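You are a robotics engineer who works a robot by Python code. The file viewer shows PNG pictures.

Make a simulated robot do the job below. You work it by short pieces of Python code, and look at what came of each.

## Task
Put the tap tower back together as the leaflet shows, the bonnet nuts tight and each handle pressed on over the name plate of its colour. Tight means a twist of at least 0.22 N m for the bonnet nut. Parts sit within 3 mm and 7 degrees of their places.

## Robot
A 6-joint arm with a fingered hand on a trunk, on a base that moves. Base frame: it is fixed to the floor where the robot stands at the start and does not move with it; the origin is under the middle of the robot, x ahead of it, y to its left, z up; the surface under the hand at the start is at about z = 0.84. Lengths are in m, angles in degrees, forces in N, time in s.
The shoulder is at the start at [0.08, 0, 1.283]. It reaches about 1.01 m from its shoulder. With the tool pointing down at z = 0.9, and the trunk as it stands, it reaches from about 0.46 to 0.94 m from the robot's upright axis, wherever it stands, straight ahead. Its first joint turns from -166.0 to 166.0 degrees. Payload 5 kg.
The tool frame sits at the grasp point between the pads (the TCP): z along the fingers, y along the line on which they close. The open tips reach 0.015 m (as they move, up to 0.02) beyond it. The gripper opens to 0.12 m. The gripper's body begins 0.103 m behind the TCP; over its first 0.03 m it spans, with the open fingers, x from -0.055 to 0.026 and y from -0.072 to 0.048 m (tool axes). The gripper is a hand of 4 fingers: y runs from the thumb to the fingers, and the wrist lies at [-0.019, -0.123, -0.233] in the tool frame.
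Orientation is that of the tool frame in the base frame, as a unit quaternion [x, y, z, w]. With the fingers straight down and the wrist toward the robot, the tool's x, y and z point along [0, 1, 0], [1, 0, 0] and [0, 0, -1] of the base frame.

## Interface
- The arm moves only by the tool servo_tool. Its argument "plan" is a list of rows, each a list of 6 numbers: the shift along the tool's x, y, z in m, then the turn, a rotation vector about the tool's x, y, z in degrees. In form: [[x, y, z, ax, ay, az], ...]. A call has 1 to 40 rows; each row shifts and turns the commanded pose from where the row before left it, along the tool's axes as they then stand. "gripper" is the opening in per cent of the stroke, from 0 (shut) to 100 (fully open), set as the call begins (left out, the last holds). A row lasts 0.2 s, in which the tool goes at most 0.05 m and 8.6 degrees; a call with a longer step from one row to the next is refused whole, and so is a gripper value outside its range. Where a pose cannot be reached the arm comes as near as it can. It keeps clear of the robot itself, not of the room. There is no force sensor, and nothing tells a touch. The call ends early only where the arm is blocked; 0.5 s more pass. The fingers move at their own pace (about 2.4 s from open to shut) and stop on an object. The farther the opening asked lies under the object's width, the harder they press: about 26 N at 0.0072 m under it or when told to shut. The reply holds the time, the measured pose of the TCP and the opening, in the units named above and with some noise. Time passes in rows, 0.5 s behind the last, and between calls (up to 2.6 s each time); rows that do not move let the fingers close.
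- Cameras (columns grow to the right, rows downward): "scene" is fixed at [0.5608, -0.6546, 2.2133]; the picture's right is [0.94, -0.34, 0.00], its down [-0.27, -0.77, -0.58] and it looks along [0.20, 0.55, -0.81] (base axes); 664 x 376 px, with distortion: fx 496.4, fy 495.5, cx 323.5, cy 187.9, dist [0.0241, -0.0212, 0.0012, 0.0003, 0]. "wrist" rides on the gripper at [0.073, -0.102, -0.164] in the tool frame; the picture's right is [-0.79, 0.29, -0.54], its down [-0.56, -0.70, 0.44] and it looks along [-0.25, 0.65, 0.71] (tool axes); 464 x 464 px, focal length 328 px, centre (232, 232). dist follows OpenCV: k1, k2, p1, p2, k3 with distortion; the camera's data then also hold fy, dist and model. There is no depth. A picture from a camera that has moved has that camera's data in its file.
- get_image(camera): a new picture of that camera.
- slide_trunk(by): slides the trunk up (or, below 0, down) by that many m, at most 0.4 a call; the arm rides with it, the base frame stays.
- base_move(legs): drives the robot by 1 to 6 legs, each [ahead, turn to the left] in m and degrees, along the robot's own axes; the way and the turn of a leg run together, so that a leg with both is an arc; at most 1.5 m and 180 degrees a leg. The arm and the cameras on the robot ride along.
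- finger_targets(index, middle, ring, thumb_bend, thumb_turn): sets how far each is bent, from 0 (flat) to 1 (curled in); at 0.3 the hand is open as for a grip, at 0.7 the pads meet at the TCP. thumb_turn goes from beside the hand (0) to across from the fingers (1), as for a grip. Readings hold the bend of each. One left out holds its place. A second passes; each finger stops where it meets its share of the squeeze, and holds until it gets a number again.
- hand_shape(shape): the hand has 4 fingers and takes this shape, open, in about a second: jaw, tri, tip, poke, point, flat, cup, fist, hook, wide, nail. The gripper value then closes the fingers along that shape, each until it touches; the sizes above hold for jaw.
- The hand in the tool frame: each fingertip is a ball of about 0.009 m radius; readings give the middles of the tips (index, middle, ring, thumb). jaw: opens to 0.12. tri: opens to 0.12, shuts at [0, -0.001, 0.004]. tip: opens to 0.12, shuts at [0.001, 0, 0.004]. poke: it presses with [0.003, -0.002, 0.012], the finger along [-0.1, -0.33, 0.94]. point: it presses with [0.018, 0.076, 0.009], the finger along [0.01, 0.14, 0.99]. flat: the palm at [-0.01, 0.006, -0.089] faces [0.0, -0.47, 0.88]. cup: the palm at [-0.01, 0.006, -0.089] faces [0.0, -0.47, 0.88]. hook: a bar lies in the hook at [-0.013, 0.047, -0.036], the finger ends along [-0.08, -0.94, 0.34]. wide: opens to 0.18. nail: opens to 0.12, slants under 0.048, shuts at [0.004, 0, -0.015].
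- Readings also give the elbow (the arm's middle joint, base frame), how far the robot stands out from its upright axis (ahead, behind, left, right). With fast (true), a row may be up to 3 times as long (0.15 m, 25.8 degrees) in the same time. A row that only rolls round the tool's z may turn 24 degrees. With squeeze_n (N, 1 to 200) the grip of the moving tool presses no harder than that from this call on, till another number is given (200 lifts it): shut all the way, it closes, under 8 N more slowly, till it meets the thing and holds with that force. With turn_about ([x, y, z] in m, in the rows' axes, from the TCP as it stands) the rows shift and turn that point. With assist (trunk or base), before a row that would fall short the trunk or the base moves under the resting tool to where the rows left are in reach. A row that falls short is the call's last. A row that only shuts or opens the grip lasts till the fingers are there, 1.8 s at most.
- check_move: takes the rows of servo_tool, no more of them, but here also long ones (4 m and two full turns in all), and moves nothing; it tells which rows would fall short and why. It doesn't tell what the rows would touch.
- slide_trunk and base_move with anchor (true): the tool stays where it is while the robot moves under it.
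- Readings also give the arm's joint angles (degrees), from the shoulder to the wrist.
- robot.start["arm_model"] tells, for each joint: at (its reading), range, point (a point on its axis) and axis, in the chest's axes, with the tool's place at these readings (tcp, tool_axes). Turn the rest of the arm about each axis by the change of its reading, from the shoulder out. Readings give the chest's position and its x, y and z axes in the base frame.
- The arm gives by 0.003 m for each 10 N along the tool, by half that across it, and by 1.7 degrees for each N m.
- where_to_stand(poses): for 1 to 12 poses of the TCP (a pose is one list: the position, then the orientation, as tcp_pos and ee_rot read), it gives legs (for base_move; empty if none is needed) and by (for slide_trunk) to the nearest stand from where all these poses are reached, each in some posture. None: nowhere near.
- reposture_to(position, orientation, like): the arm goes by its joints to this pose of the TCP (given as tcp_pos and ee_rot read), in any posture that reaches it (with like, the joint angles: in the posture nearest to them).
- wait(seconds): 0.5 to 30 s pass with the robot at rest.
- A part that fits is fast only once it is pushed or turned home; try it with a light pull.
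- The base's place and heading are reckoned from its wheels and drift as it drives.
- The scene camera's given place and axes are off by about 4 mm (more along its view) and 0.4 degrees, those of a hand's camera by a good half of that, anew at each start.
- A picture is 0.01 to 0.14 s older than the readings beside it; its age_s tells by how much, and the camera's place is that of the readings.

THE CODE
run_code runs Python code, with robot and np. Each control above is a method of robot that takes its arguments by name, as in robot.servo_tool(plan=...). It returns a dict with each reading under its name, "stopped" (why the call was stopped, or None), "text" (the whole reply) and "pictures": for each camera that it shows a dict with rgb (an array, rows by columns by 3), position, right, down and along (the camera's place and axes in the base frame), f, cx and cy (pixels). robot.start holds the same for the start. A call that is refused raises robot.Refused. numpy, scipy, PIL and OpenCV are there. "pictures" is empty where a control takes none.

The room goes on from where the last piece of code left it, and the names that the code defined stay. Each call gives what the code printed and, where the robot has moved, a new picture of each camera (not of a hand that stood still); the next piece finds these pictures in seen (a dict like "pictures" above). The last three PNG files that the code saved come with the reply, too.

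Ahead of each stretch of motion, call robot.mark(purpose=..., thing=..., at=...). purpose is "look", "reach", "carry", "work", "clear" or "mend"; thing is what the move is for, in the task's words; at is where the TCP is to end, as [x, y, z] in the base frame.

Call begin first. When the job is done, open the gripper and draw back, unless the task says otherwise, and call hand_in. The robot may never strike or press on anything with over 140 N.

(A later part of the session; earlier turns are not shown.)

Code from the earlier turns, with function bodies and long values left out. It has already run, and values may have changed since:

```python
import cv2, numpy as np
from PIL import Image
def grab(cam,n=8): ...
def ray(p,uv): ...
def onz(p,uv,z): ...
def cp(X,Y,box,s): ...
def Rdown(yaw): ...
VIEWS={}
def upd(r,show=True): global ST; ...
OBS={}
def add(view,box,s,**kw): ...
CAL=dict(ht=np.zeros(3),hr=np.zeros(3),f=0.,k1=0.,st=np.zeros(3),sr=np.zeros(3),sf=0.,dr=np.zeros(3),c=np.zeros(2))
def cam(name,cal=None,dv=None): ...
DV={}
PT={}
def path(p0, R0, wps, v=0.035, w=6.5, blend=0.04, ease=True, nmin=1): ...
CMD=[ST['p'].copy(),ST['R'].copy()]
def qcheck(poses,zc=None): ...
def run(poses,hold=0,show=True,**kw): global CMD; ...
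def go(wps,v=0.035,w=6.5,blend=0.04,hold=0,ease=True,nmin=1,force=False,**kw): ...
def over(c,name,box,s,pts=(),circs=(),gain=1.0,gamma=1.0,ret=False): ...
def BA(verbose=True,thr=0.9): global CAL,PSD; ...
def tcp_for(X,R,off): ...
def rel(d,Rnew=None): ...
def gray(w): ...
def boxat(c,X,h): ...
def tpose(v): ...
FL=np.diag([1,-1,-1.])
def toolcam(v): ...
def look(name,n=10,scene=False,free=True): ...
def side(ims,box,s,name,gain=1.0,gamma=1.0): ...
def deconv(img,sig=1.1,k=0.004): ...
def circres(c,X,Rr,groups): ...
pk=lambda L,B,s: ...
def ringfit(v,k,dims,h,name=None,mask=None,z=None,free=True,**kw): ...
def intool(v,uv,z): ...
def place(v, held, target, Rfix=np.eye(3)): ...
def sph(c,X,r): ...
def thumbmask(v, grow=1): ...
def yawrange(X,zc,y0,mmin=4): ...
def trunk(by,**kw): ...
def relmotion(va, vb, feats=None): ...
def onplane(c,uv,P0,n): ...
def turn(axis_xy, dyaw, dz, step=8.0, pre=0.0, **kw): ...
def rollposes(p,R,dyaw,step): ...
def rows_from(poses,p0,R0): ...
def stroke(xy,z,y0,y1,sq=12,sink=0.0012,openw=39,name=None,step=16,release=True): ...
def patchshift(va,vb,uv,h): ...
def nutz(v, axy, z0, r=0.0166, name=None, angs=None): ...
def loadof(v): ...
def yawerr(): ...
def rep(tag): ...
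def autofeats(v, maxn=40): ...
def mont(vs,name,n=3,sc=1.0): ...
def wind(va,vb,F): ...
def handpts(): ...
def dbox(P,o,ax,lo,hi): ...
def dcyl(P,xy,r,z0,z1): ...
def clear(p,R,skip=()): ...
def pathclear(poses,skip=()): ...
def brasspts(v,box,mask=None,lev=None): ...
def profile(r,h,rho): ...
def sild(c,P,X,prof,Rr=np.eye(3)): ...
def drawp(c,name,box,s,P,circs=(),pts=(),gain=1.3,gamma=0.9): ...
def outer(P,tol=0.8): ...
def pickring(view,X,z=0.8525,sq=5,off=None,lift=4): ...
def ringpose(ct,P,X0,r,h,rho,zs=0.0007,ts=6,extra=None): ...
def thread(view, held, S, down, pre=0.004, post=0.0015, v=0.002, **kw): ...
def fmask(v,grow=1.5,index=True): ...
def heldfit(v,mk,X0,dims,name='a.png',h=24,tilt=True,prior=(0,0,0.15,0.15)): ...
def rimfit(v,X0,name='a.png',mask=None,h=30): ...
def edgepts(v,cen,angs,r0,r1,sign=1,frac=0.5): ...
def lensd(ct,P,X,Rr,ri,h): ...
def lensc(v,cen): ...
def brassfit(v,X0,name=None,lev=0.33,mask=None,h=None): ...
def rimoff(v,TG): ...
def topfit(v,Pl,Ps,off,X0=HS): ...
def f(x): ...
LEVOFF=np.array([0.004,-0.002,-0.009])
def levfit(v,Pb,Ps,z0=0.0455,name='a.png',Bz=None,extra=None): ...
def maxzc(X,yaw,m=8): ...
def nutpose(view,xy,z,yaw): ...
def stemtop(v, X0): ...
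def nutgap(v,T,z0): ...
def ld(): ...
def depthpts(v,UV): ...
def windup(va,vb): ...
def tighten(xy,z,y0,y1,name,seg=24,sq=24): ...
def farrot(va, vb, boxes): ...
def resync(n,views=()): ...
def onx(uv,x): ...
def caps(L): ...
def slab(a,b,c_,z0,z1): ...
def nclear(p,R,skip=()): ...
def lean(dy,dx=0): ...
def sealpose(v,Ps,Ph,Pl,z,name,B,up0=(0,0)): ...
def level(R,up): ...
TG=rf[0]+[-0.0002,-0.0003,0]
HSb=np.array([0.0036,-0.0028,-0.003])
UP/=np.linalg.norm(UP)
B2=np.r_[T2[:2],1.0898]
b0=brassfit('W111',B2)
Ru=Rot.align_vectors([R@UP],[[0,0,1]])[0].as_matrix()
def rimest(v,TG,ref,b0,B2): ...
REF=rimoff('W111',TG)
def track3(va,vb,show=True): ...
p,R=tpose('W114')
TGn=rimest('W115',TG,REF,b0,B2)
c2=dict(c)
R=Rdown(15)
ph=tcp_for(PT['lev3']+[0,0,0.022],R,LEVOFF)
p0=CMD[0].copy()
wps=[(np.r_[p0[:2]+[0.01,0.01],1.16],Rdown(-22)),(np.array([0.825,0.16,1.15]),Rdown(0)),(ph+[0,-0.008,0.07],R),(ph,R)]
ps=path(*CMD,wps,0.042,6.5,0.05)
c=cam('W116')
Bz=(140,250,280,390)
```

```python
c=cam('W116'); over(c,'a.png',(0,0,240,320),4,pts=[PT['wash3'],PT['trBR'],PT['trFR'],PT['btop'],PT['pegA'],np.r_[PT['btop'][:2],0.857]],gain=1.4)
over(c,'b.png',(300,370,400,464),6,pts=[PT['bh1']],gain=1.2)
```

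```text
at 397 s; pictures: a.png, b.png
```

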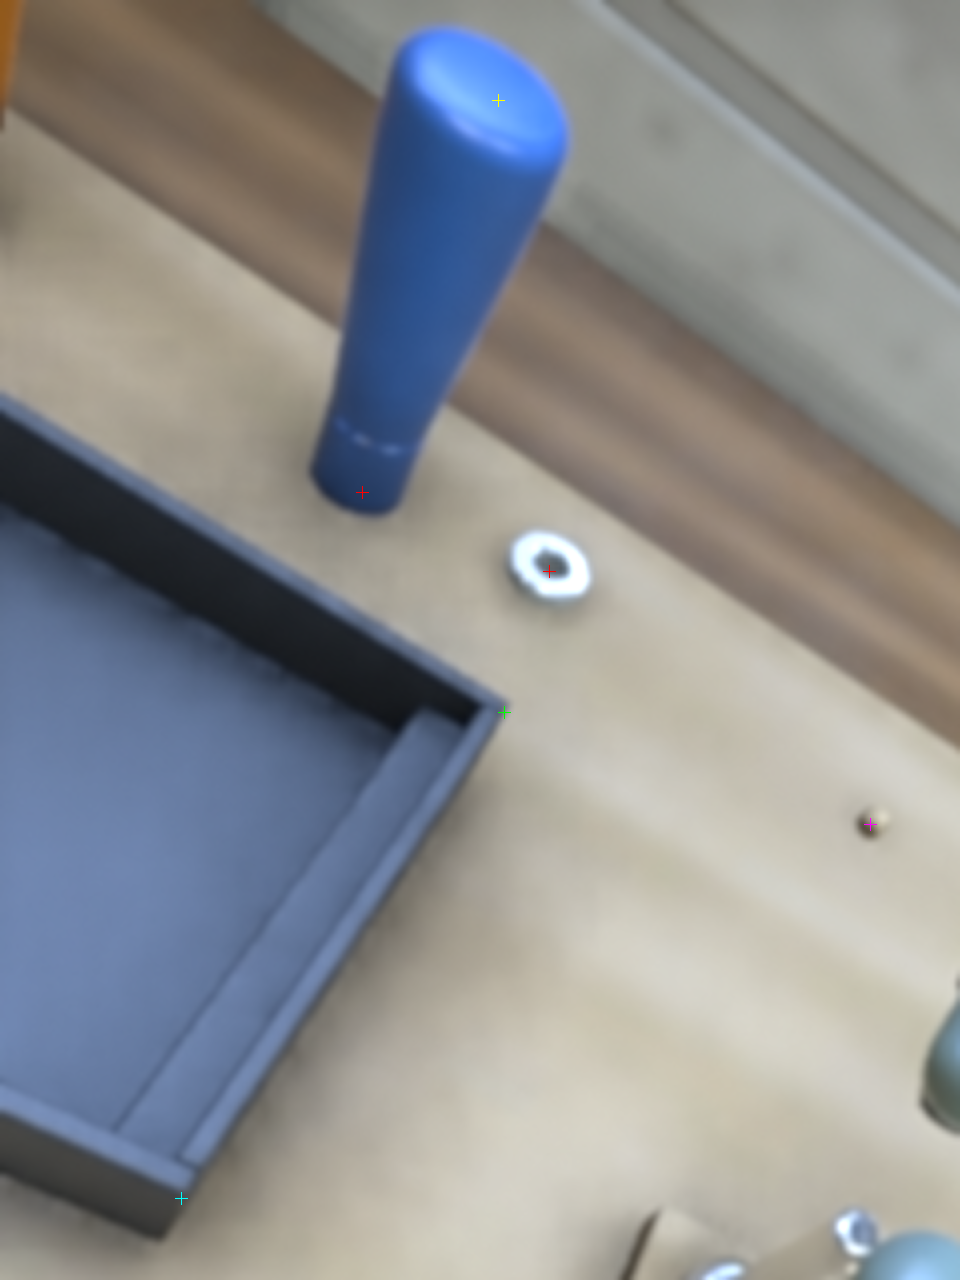

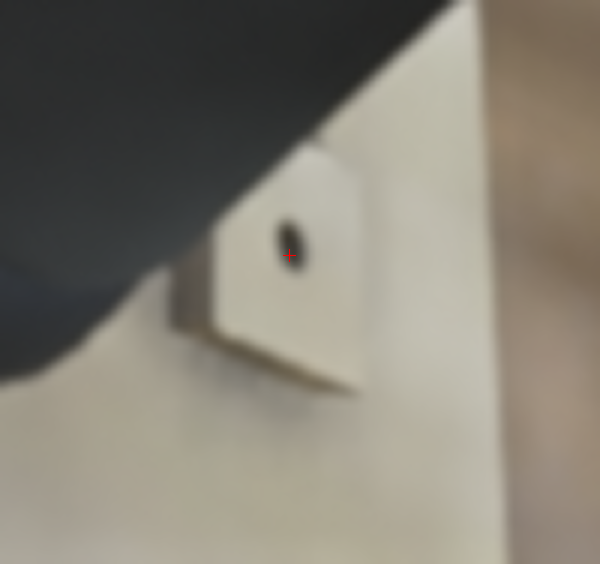

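```python
add('W116',(0,0,240,320),4,wash3=(551,565),trBR=(508,706),trFR=(180,1192),btop=(486,89),pegA=(876,819)); add('W116',(300,370,400,464),6,bh1=(291,245)); add('W116',Bz,7,lev3=(522,411))
BA(False); print((DV['W116']*1000).round(2),PT['lev3'],PT['btop'],PT['wash3'],PT['trBR'],PT['trFR'],CAL['ht'])
XL=onz(cam('W116'),OBS[('W116','lev3')],PT['lev3'][2])[0]
p,R=place('W116',LEVOFF,XL); print((1000*(p-CMD[0])).round(1))
go([(p+[0,0,0.008],R),(p,R)],v=0.008,blend=0.003)
run([],hold=1,gripper=0,squeeze_n=5)
t=np.array(ST['fingertips']); gap=1000*np.linalg.norm(t[0]-t[3]); print('tips apart',gap)
if 17<gap<25:
    go([rel([0,0,0.030])],v=0.006,ease=False)
look('117',n=12)
ct=toolcam('W117'); over(ct,'a.png',(150,250,290,390),7,pts=[FL@LEVOFF,FL@(LEVOFF+[0,0,0.0494])],circs=[sph(ct,FL@(LEVOFF+[0,0,0.0494]),0.0089)],gain=1.2)
```

```text
[-0.54 -0.4  -0.83 -0.61  1.2  -0.41] [0.8174 0.3596 0.9205] [0.9032 0.5396 0.9529] [0.9233 0.4997 0.8614] [0.8691 0.4697 0.8824] [0.7662 0.4334 0.883 ] [-0.0007  0.0045  0.0038]
[  0.8  -0.3 -19.6]
t 398.7 stop None tcp [0.8217 0.3562 0.9129] yaw 14.7 z [-0.0012 -0.0016 -1.    ] w 0.0197 q [22.0, 18.4, 0.0, 72.6, -1.7, -54.2, 2.8] zc 1.5543
  rows 5 meas-cmd mm [ 0.6 -0.  -0.2] deg [-0.05  0.04 -0.29] tips [0.0042, 0.0197, -0.0139] [0.0034, -0.0196, -0.0178]
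t 400.2 stop None tcp [0.8217 0.3563 0.9132] yaw 14.7 z [ 0.  0. -1.] w 0.0002 q [22.0, 18.4, 0.0, 72.6, -1.7, -54.2, 2.8] zc 1.5543
  rows 1 meas-cmd mm [0.6 0.1 0.1] deg [ 0.04 -0.03 -0.29] tips [0.0054, 0.0071, -0.0145] [0.0032, -0.0131, -0.0165]
tips apart 20.41763943260827
t 401.9 stop None tcp [0.8205 0.3558 0.9435] yaw 14.7 z [ 0.  0. -1.] w 0.0002 q [21.9, 18.0, 0.0, 78.1, -1.6, -59.3, 2.7] zc 1.5543
  rows 6 meas-cmd mm [-0.6 -0.4  0.4] deg [ 0.04 -0.03 -0.29] tips [0.0056, 0.0071, -0.0125] [0.0032, -0.0131, -0.0165]
  look 117 fused-cmd [ 0.  -0.1 -0. ] cam-tcp [ 1.4  0.4 -0.9]
at 402 s; pictures: scene, wrist, a.png
```

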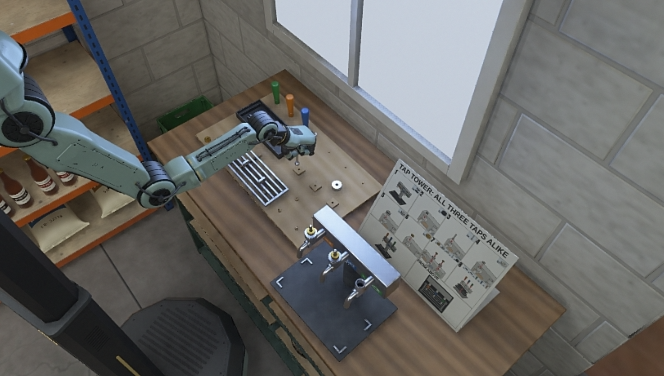

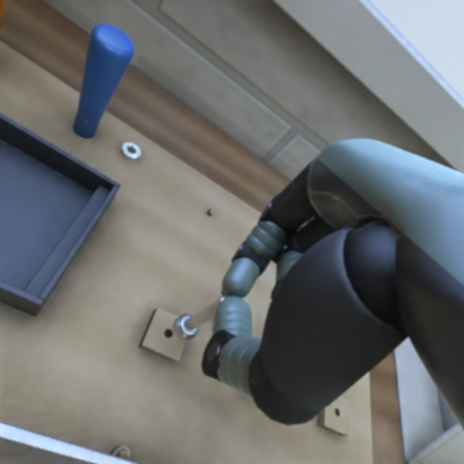

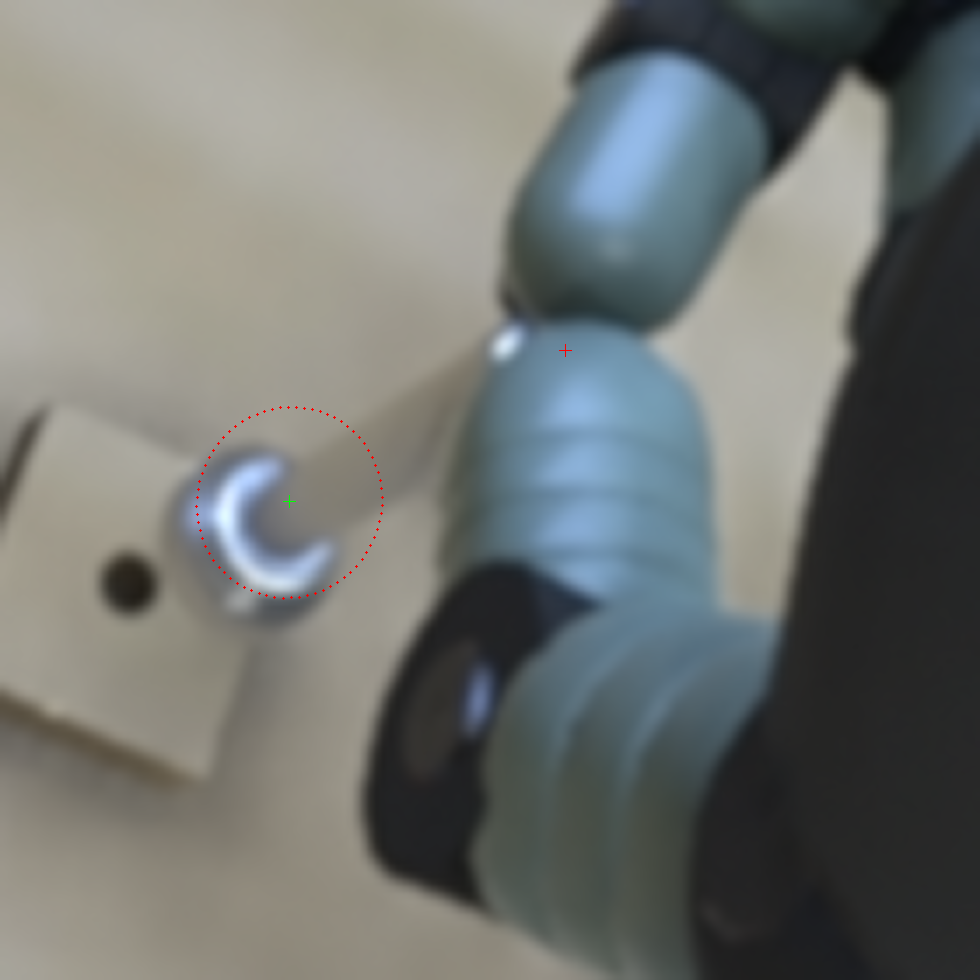

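```python
w=grab('wrist',24); print('moved since',np.abs(w['rgb']-VIEWS['W117']['rgb'])[300:350,170:230].mean()); VIEWS['W117']['rgb']=(w['rgb']*2+VIEWS['W117']['rgb'])/3
side([deconv(VIEWS[v]['rgb'],k=0.01).clip(0,255) for v in ('W30','W79','W80','W117')],(205,275,250,325),9,'c.png',gain=1.5)
ct=toolcam('W117'); c2=dict(ct); c2['rgb']=np.clip(deconv(ct['rgb'],k=0.01),0,255); Bz=(165,280,245,350); over(c2,'a.png',Bz,14,gain=1.4)
```

```text
moved since 4.067727
at 402 s; pictures: c.png, a.png
```

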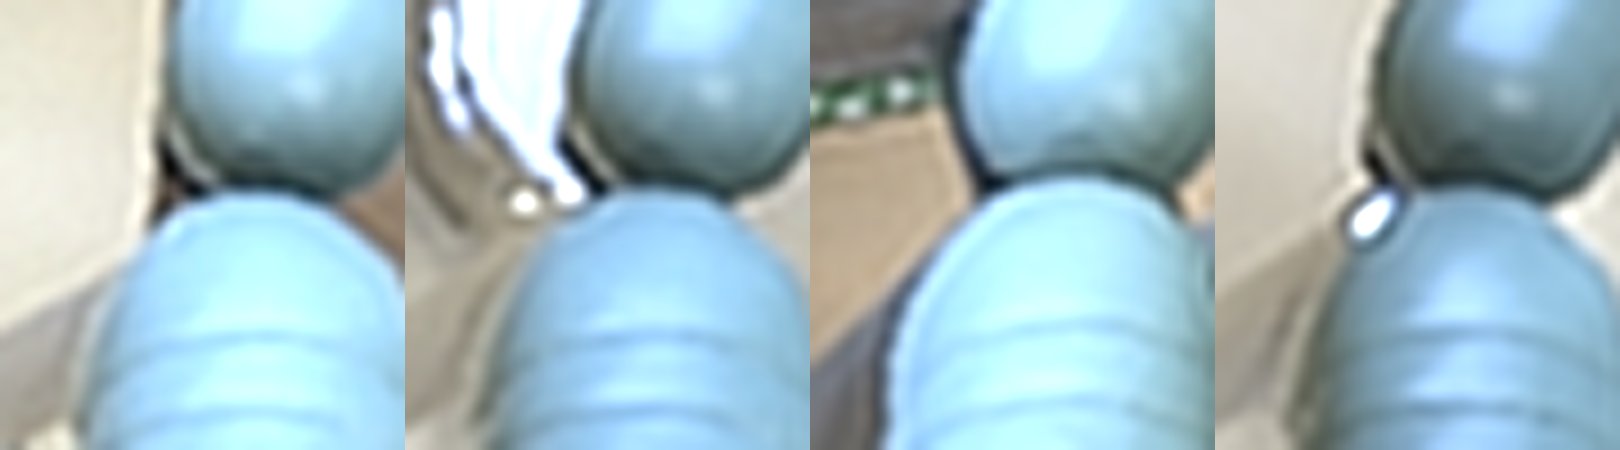

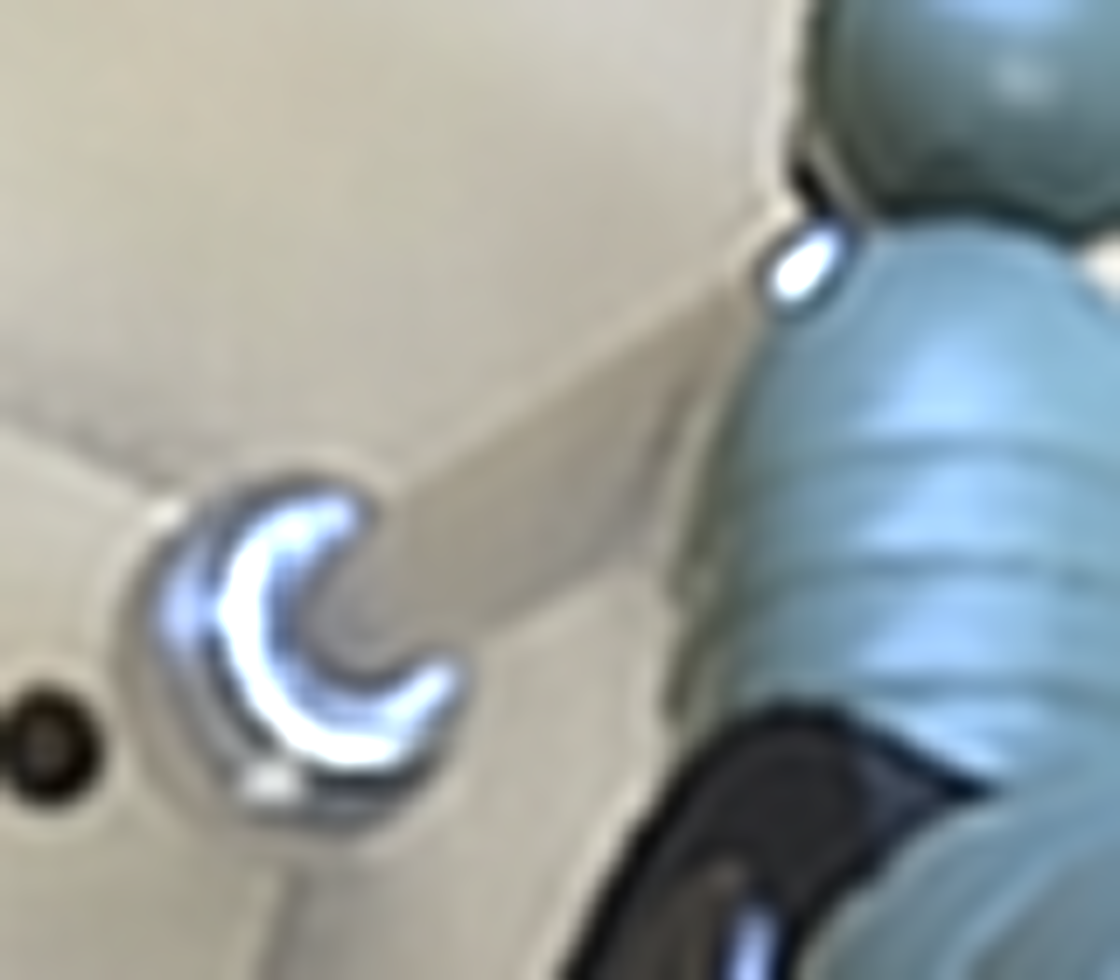

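```python
ct=toolcam('W117'); C=FL@ct['position']
def ony(uv,y): d=FL@ray(ct,[uv])[0]; return C+d*(y-C[1])/d[1]
h116=stemtop('W116',PT['lev3']); o=OBS[('W116','lev3')]-h116; print('glint->centre',o)
h=stemtop('W117',tpose('W117')[0]+tpose('W117')[1]@np.array([0.005,-0.003,-0.006])); print(h)
for y in (-0.002,-0.003,-0.004): print('top',ony(h+1.12*o,y).round(4))
for z in (0.040,0.042,0.044,0.046): print('ball',intool('W117',(185.8,326.2),z).round(4))
# nail edge of the index finger
for uv in (cp(800,170,Bz,14),cp(825,215,Bz,14)): print('nail',[ony(uv,y).round(4) for y in (0.001,0.002)])
s=grab('scene',10); s['st']=ST; VIEWS['S117']=s; s=cam('S117'); p,R=tpose('W117'); over(s,'b.png',boxat(s,p,22),18,pts=[p+R@intool('W117',(185.8,326.2),z) for z in (0.040,0.046)],gain=1.3)
```

```text
glint->centre [2.7675 0.7061]
[228.7182 304.4855]
top [ 0.     -0.002  -0.0048]
top [ 0.0008 -0.003  -0.0064]
top [ 0.0015 -0.004  -0.008 ]
ball [ 0.0061 -0.0071  0.04  ]
ball [ 0.0054 -0.0062  0.042 ]
ball [ 0.0047 -0.0053  0.044 ]
ball [ 0.0041 -0.0044  0.046 ]
nail [array([ 0.0096,  0.001 , -0.0063]), array([ 0.009 ,  0.002 , -0.0048])]
nail [array([ 0.0071,  0.001 , -0.0045]), array([ 0.0065,  0.002 , -0.0029])]
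at 402 s; pictures: b.png
```

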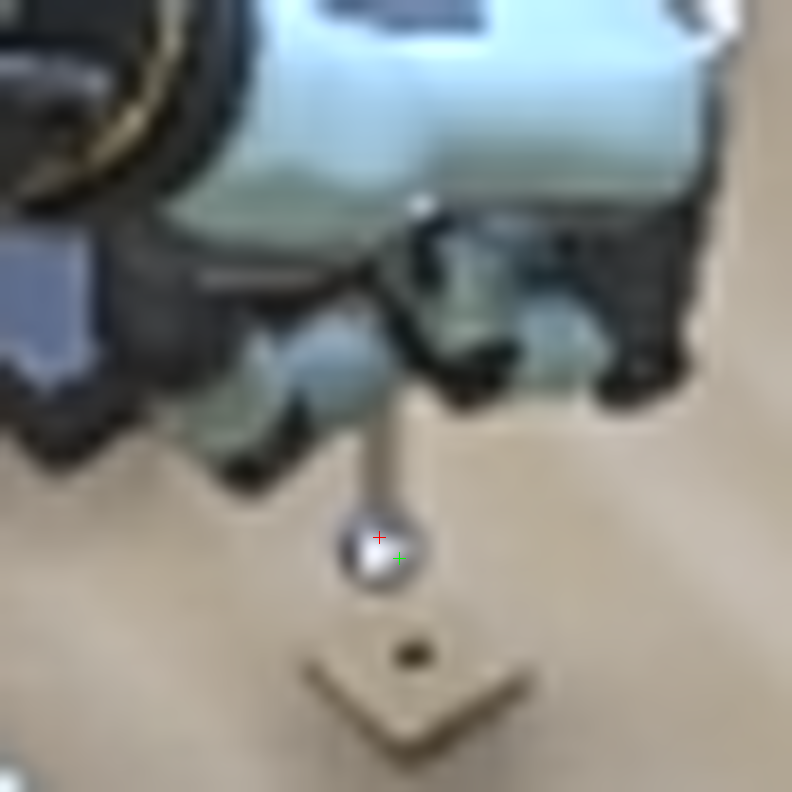

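```python
import inspect
import dis
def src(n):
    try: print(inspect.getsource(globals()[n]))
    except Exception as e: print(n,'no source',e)
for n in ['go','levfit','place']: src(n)
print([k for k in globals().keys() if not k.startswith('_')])
```

```text
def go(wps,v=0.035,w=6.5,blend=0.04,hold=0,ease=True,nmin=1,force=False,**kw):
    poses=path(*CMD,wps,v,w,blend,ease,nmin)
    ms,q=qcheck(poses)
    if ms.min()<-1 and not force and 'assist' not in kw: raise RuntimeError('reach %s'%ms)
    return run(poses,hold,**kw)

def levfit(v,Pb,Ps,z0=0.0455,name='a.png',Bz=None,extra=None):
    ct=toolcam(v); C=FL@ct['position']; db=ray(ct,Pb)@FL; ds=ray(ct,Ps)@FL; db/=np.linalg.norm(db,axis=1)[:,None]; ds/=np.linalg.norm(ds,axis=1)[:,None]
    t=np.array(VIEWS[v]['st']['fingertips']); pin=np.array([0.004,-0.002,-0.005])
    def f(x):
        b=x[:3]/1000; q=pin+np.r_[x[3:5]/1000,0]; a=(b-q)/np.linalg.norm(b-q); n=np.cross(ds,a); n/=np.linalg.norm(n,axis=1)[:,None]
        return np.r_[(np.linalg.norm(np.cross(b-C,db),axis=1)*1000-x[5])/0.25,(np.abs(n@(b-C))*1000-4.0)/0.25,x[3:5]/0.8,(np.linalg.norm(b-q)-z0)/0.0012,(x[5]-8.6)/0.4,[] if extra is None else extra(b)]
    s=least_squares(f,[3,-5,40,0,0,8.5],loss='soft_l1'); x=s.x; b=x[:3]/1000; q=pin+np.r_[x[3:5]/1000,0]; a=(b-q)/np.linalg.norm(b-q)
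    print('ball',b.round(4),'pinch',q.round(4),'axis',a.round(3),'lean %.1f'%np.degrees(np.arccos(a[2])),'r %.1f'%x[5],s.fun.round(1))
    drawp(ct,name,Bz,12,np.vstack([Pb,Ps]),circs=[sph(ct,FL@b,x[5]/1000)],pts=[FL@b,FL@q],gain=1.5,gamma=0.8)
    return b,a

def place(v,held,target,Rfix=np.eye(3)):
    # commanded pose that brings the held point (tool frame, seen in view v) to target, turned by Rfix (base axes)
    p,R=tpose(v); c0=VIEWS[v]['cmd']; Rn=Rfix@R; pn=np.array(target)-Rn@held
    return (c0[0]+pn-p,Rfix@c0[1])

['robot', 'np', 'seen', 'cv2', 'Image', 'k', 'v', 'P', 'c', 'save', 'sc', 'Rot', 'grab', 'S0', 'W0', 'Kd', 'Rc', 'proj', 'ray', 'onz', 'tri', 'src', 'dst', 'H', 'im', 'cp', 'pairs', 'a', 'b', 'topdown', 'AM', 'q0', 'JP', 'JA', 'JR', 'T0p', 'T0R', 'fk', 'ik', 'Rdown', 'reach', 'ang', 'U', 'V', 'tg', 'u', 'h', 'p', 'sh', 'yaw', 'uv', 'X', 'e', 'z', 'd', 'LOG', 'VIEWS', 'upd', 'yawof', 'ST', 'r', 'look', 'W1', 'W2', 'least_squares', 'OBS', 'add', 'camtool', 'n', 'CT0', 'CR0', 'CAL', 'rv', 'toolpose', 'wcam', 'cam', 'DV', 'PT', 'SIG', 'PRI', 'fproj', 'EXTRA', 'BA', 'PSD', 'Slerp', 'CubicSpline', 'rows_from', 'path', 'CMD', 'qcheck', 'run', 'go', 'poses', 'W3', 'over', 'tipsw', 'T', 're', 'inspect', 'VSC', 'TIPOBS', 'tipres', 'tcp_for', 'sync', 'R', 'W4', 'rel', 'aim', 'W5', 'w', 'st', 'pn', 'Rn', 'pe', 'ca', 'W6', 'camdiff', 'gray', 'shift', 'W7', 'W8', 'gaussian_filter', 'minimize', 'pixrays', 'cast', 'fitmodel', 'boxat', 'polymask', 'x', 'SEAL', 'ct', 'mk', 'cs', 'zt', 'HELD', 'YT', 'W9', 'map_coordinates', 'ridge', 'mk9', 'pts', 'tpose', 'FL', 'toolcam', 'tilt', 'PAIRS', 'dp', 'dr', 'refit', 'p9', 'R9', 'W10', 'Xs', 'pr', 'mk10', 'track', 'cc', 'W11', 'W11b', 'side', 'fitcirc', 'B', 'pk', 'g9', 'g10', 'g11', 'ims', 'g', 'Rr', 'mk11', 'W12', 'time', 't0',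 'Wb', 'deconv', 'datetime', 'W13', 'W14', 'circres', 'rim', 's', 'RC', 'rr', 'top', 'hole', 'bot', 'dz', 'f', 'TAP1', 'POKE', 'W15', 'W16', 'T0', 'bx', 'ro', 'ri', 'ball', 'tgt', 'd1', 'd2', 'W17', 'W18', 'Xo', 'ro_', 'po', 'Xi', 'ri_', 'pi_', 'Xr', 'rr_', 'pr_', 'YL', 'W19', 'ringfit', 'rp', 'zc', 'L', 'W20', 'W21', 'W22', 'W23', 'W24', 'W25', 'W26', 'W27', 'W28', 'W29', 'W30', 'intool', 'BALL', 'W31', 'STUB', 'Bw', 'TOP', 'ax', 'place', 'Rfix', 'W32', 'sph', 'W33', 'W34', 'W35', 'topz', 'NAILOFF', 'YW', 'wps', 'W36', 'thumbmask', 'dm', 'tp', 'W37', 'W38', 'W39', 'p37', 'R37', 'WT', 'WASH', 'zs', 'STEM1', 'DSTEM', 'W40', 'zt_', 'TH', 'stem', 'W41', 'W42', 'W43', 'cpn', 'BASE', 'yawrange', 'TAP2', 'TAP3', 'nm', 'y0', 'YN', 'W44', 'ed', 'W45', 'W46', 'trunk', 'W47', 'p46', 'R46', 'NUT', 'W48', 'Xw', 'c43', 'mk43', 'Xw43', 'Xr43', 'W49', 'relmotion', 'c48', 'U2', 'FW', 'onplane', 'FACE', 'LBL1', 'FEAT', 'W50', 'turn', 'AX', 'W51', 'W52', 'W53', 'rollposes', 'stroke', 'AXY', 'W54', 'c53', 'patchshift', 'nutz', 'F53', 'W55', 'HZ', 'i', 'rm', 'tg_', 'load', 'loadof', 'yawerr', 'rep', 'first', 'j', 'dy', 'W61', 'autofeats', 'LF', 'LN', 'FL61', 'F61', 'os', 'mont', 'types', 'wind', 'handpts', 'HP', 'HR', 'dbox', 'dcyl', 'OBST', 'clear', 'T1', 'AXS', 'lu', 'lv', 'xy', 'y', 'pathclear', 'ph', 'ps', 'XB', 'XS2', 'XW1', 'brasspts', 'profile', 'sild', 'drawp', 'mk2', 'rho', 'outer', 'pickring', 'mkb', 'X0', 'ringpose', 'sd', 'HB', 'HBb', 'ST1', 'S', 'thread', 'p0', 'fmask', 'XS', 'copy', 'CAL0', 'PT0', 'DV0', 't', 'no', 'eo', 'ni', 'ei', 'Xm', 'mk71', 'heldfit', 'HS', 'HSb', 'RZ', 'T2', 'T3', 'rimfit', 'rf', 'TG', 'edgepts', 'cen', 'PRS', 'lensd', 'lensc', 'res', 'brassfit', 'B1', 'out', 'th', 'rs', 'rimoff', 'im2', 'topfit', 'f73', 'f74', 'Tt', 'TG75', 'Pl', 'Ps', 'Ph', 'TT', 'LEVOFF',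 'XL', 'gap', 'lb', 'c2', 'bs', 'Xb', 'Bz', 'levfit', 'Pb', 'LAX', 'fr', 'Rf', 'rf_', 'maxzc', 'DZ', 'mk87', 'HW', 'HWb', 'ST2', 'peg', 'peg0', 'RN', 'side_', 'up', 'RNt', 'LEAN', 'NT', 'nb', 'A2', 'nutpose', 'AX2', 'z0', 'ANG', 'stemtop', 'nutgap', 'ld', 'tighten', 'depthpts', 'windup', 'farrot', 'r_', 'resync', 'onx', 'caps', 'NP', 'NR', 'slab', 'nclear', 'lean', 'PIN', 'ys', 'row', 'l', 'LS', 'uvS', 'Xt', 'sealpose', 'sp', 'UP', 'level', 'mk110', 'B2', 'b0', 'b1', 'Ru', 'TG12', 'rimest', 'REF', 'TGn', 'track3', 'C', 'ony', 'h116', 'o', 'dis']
at 402 s; pictures: none, as the robot has not moved
```

```python
r=look('118',n=10,scene=True)
print(type(r))
print(ST)
```

```text
look 118 fused-cmd [ 0.  -0.1 -0. ] cam-tcp [ 1.4  0.4 -0.9]
<class 'dict'>
{'stopped': None, 't': 401.9, 'tcp_pos': [0.8205, 0.3558, 0.9435], 'ee_rot': [0.611, 0.792, 0.0, 0.0], 'grip_width': 0.0002, 'shape': 'nail', 'bend': [0.75, 1.0, 1.0, 0.49, 1.0], 'fingertips': [[0.0056, 0.0071, -0.0125], [-0.011, -0.0025, -0.0671], [-0.0323, -0.0062, -0.0761], [0.0032, -0.0131, -0.0165]], 'joint angles': [21.9, 18.0, 0.0, 78.1, -1.6, -59.3, 2.7], 'elbow': [0.3815, 0.2051, 1.1823], "joints allow a turn about the tool's z of": [90.0, -80.0], 'trunk travel left (down, up)': [-0.833, 0.007], 'robot x, y, heading': [0.1618, 0.1074, 38.8], 'stands out': [0.729, 0.296, 0.338, 0.338], 'chest position': [0.1632, 0.1084, 1.5543], 'chest axes': [[0.7775, 0.6288, 0.0], [-0.6288, 0.7775, 0.0], [0.0001, 0.0, 1.0]], 'p': array([0.8205, 0.3558, 0.9435]), 'R': array([[-0.2538,  0.9673,  0.    ],
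       [ 0.9673,  0.2538,  0.    ],
       [ 0.    ,  0.    , -1.    ]])}
at 402 s; pictures: none, as the robot has not moved
```

```python
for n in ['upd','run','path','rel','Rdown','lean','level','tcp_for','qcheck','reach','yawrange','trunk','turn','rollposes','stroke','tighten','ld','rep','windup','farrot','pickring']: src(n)
over(cam('W118'),'a.png',(140,250,290,380),6,gain=1.4,gamma=0.8)
Image.fromarray(VIEWS['S118']['rgb'].astype(np.uint8)).resize((1328,752),Image.LANCZOS).save('b.png')
Image.fromarray(VIEWS['W118']['rgb'].astype(np.uint8)).resize((928,928),Image.LANCZOS).save('c.png')
```

```text
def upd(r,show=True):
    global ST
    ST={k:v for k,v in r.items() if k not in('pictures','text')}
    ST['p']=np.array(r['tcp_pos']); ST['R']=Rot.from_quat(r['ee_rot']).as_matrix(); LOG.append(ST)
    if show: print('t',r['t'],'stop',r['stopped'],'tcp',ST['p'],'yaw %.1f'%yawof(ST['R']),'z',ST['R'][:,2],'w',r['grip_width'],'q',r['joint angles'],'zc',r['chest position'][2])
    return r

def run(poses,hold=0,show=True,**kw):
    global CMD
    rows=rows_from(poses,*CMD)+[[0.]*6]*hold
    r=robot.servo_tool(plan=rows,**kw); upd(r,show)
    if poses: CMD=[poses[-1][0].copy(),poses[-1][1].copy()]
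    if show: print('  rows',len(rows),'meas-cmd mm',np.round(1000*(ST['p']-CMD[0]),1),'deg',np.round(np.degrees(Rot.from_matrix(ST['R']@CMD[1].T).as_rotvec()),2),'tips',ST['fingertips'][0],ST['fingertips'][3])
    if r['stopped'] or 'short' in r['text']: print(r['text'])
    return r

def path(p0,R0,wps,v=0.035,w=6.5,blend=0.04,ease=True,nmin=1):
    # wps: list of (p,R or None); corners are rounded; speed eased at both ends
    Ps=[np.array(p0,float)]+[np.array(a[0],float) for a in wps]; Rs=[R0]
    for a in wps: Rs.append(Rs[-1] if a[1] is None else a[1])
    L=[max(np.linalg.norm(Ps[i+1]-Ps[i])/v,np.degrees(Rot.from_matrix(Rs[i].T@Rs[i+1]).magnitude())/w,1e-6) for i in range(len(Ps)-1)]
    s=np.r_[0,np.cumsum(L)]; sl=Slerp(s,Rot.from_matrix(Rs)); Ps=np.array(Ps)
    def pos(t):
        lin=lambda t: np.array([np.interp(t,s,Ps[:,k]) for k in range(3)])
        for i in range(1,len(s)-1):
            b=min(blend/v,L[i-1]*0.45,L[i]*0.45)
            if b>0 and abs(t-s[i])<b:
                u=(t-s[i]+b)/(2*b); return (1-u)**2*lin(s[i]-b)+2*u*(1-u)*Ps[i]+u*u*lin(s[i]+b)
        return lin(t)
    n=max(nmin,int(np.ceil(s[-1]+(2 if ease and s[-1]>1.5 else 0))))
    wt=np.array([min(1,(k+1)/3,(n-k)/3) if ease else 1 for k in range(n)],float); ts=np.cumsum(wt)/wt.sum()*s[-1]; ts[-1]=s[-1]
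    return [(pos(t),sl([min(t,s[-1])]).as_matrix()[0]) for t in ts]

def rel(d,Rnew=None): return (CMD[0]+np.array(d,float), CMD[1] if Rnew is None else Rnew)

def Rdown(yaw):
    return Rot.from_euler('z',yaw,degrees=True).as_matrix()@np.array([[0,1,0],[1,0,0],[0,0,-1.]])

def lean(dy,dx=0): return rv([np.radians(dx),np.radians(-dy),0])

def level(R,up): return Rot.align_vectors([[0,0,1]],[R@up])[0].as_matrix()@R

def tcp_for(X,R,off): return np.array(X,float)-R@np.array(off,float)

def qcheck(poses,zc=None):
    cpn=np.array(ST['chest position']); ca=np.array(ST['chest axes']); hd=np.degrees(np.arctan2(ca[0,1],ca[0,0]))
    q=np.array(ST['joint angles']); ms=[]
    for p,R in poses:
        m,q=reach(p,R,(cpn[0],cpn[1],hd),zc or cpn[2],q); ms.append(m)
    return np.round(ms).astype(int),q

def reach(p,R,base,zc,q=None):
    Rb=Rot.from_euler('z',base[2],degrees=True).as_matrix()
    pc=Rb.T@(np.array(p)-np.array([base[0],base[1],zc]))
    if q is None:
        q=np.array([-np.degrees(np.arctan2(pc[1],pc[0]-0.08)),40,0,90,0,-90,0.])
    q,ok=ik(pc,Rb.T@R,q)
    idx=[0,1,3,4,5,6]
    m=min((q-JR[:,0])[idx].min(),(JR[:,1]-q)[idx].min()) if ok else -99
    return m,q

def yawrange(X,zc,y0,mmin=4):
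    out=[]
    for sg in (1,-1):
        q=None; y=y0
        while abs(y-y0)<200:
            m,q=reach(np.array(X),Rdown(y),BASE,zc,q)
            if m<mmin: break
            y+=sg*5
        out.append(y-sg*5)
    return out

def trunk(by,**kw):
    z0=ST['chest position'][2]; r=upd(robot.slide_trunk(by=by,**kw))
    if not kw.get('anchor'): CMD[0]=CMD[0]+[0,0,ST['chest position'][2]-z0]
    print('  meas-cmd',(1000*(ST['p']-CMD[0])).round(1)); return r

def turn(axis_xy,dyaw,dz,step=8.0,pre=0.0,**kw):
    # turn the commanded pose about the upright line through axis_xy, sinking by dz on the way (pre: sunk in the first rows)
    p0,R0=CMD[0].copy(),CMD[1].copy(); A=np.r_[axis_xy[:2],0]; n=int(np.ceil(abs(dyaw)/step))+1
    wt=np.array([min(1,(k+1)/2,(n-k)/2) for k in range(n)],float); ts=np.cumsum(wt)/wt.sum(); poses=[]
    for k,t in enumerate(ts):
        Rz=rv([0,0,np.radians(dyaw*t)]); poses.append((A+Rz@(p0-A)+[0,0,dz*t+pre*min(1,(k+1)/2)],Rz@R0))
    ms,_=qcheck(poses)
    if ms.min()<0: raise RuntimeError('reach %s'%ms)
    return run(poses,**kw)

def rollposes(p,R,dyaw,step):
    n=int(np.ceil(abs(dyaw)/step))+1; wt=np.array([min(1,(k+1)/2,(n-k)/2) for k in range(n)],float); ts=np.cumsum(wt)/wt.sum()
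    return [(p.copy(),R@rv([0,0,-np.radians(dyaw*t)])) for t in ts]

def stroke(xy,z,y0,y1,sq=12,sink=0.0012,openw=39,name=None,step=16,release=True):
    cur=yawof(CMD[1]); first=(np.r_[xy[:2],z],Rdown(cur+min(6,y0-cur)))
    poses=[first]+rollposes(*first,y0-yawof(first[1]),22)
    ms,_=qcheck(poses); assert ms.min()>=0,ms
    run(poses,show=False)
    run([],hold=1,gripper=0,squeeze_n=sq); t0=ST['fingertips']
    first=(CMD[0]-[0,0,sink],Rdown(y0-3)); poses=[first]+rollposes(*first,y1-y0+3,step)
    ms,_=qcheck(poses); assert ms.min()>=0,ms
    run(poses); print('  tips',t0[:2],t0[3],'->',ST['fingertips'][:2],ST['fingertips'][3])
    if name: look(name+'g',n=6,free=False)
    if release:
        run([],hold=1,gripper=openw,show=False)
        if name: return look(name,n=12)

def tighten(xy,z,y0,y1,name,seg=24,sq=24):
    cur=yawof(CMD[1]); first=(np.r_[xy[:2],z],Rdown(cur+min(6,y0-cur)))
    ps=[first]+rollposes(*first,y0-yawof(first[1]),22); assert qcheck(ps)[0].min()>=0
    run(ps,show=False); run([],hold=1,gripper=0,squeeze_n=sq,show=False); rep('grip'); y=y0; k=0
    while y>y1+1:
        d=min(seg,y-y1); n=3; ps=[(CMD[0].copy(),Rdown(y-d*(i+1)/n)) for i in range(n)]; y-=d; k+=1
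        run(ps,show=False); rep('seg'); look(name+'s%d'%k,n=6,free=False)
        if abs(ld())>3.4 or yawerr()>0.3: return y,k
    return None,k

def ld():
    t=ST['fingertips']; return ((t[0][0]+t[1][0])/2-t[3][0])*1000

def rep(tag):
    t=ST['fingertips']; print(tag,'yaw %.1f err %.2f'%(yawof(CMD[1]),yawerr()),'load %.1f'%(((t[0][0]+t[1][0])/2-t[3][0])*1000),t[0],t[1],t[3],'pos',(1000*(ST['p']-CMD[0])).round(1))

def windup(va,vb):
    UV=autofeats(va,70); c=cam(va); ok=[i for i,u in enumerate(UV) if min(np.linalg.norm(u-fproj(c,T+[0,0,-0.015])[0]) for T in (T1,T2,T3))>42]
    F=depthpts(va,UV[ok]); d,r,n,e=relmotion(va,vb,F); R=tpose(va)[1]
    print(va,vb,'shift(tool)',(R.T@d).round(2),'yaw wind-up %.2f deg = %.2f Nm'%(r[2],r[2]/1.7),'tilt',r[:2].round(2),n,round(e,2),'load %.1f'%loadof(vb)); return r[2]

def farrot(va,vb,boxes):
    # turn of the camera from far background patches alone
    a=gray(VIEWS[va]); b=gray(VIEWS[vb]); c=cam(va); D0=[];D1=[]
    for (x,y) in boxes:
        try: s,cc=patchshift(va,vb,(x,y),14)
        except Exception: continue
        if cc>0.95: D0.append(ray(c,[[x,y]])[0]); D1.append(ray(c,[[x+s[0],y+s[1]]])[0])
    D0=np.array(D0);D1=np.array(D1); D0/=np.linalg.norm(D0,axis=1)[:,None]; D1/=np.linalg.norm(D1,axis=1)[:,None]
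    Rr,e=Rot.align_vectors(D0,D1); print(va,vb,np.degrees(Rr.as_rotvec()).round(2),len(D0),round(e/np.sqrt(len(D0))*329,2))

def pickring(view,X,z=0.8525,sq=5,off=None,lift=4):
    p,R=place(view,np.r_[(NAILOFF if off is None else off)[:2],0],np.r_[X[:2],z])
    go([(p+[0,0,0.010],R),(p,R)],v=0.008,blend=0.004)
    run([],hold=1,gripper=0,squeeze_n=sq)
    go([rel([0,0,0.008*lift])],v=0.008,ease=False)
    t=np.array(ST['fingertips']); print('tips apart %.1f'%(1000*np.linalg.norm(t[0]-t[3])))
at 402 s; pictures: a.png, b.png, c.png
```

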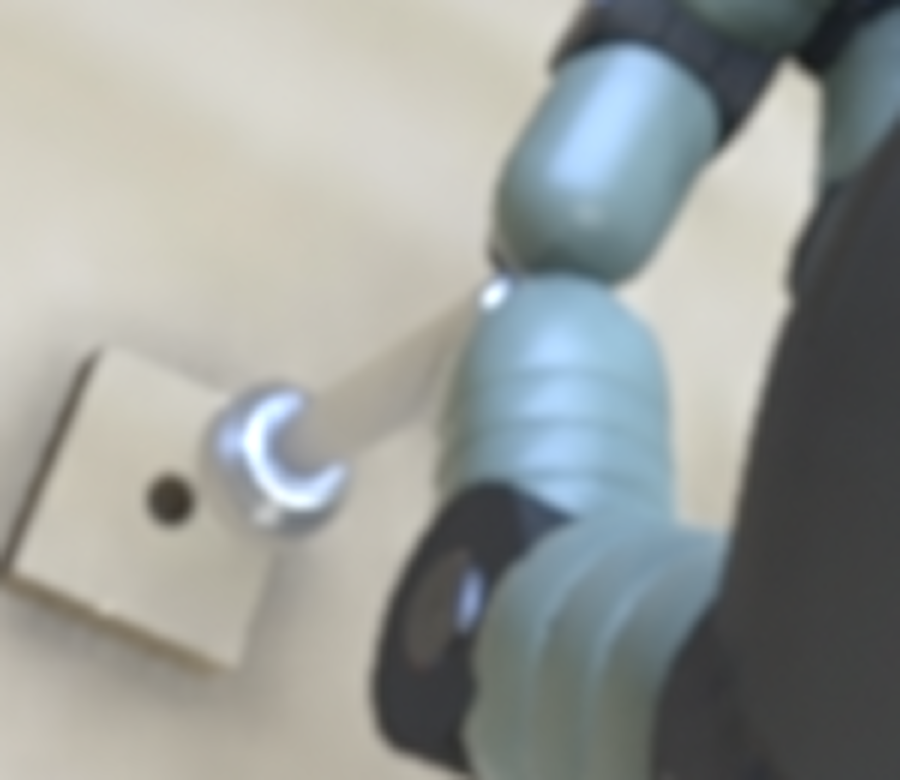

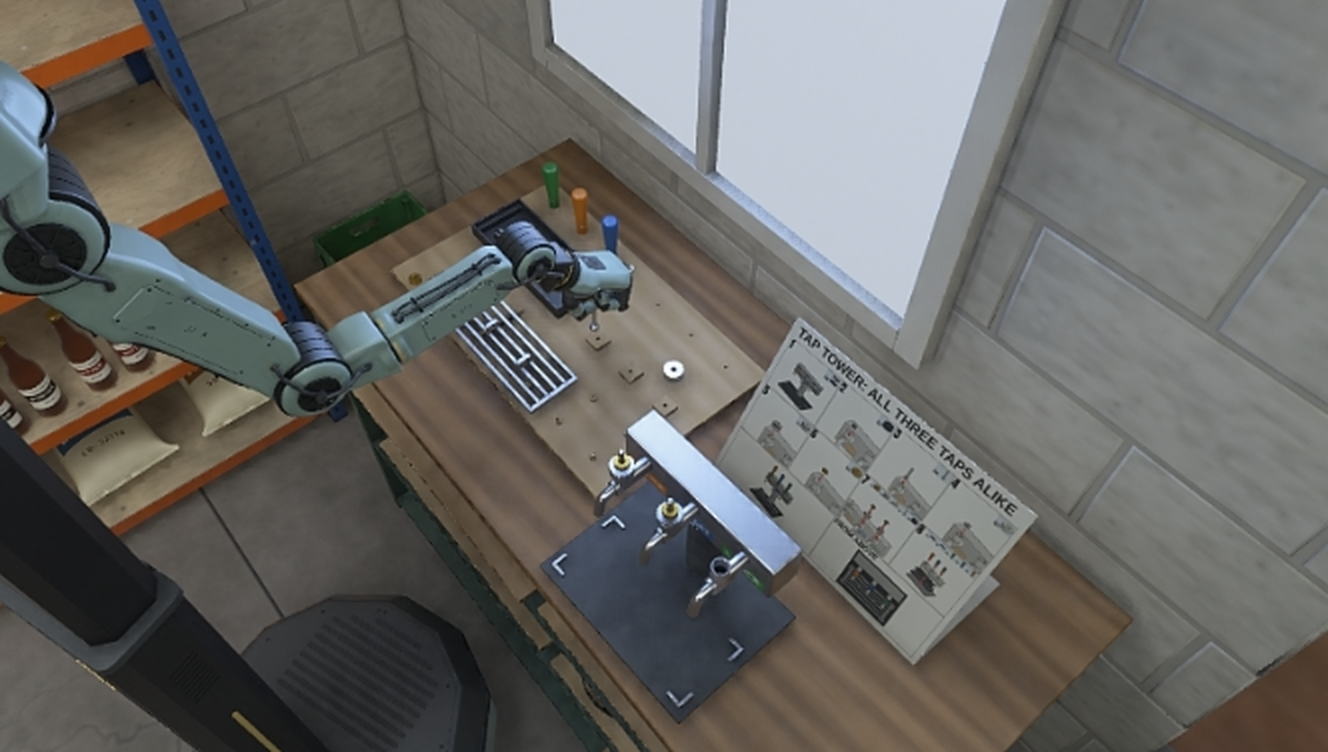

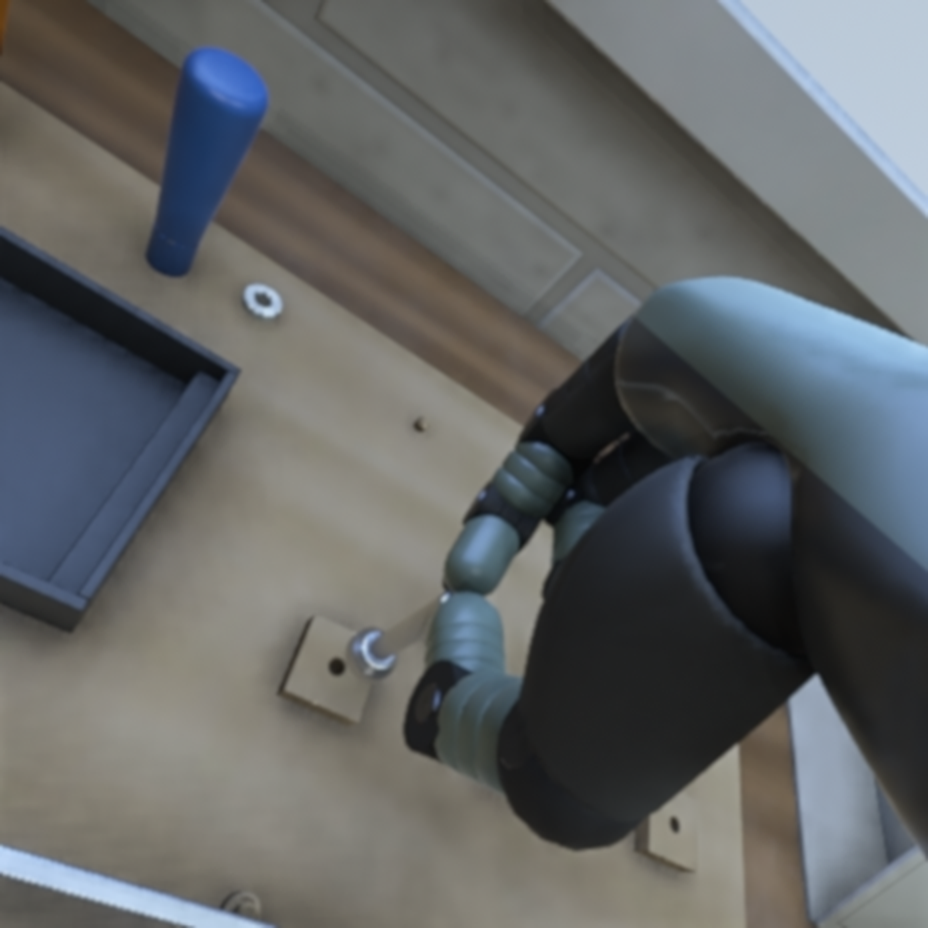

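```python
for k,w in VIEWS.items():
    if k[0]=='W' and 'st' in w and w['st'].get('shape')=='nail':
        t=np.array(w['st']['fingertips']); d=np.linalg.norm(t[0]-t[3])
        if 0.0185<d<0.024: print(k,w['st']['t'],np.round(w['st']['tcp_pos'],3),t[0],t[3],round(d*1000,1),w['st']['bend'])
```

```text
W28 57.7 [0.879 0.188 0.914] [ 0.0056  0.0074 -0.0143] [ 0.003  -0.0131 -0.0162] 20.8 [0.75, 0.97, 0.98, 0.48, 1.0]
W29 58.8 [0.878 0.189 0.92 ] [ 0.0056  0.0074 -0.0143] [ 0.003  -0.0131 -0.0162] 20.8 [0.75, 0.99, 1.0, 0.49, 1.0]
W30 60.6 [0.878 0.188 0.969] [ 0.0056  0.0074 -0.0143] [ 0.003  -0.0131 -0.0162] 20.8 [0.75, 0.99, 1.0, 0.49, 1.0]
W31 64.1 [ 0.741 -0.02   1.146] [ 0.0056  0.0074 -0.0143] [ 0.0041 -0.0134 -0.0167] 21.0 [0.75, 0.99, 1.0, 0.5, 1.0]
W32 65.7 [ 0.739 -0.02   1.124] [ 0.0056  0.0074 -0.0143] [ 0.0041 -0.0134 -0.0167] 21.0 [0.75, 0.99, 1.0, 0.5, 1.0]
W33 67.5 [ 0.74  -0.02   1.107] [ 0.0056  0.0074 -0.0143] [ 0.0035 -0.0125 -0.0159] 20.1 [0.75, 0.99, 1.0, 0.5, 1.0]
W34 68.1 [ 0.74  -0.021  1.106] [ 0.0056  0.0074 -0.0143] [ 0.0017 -0.0136 -0.0155] 21.4 [0.75, 0.99, 1.0, 0.48, 1.0]
W79 232.0 [0.851 0.271 0.943] [ 0.0059  0.0068 -0.014 ] [ 0.0027 -0.0133 -0.0158] 20.4 [0.75, 1.0, 1.0, 0.48, 1.0]
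W80 236.2 [ 0.773 -0.111  1.148] [ 0.0052  0.0083 -0.0127] [ 0.0025 -0.0121 -0.0169] 21.0 [0.75, 1.0, 1.0, 0.48, 1.0]
W81 237.8 [ 0.777 -0.109  1.141] [ 0.0053  0.0082 -0.014 ] [ 0.0026 -0.0126 -0.0162] 21.1 [0.75, 0.98, 0.99, 0.49, 1.0]
W82 239.4 [ 0.77  -0.109  1.131] [ 0.0053  0.0082 -0.014 ] [ 0.0026 -0.0126 -0.0162] 21.1 [0.75, 0.98, 0.99, 0.49, 1.0]
W83 242.0 [ 0.775 -0.111  1.107] [ 0.0053  0.0082 -0.014 ] [ 0.0034 -0.0128 -0.0174] 21.4 [0.75, 0.98, 0.99, 0.49, 1.0]
W117 401.9 [0.82  0.356 0.944] [ 0.0056  0.0071 -0.0125] [ 0.0032 -0.0131 -0.0165] 20.7 [0.75, 1.0, 1.0, 0.49, 1.0]
W118 401.9 [0.82  0.356 0.944] [ 0.0056  0.0071 -0.0125] [ 0.0032 -0.0131 -0.0165] 20.7 [0.75, 1.0, 1.0, 0.49, 1.0]
at 402 s; pictures: none, as the robot has not moved
```

```python
side([VIEWS[k]['rgb'] for k in ['W30','W31','W79']],(160,260,260,360),5,'a.png',gain=1.4,gamma=0.8)
side([VIEWS[k]['rgb'] for k in ['W80','W82','W118']],(160,260,260,360),5,'b.png',gain=1.4,gamma=0.8)
```

```text
at 402 s; pictures: a.png, b.png
```

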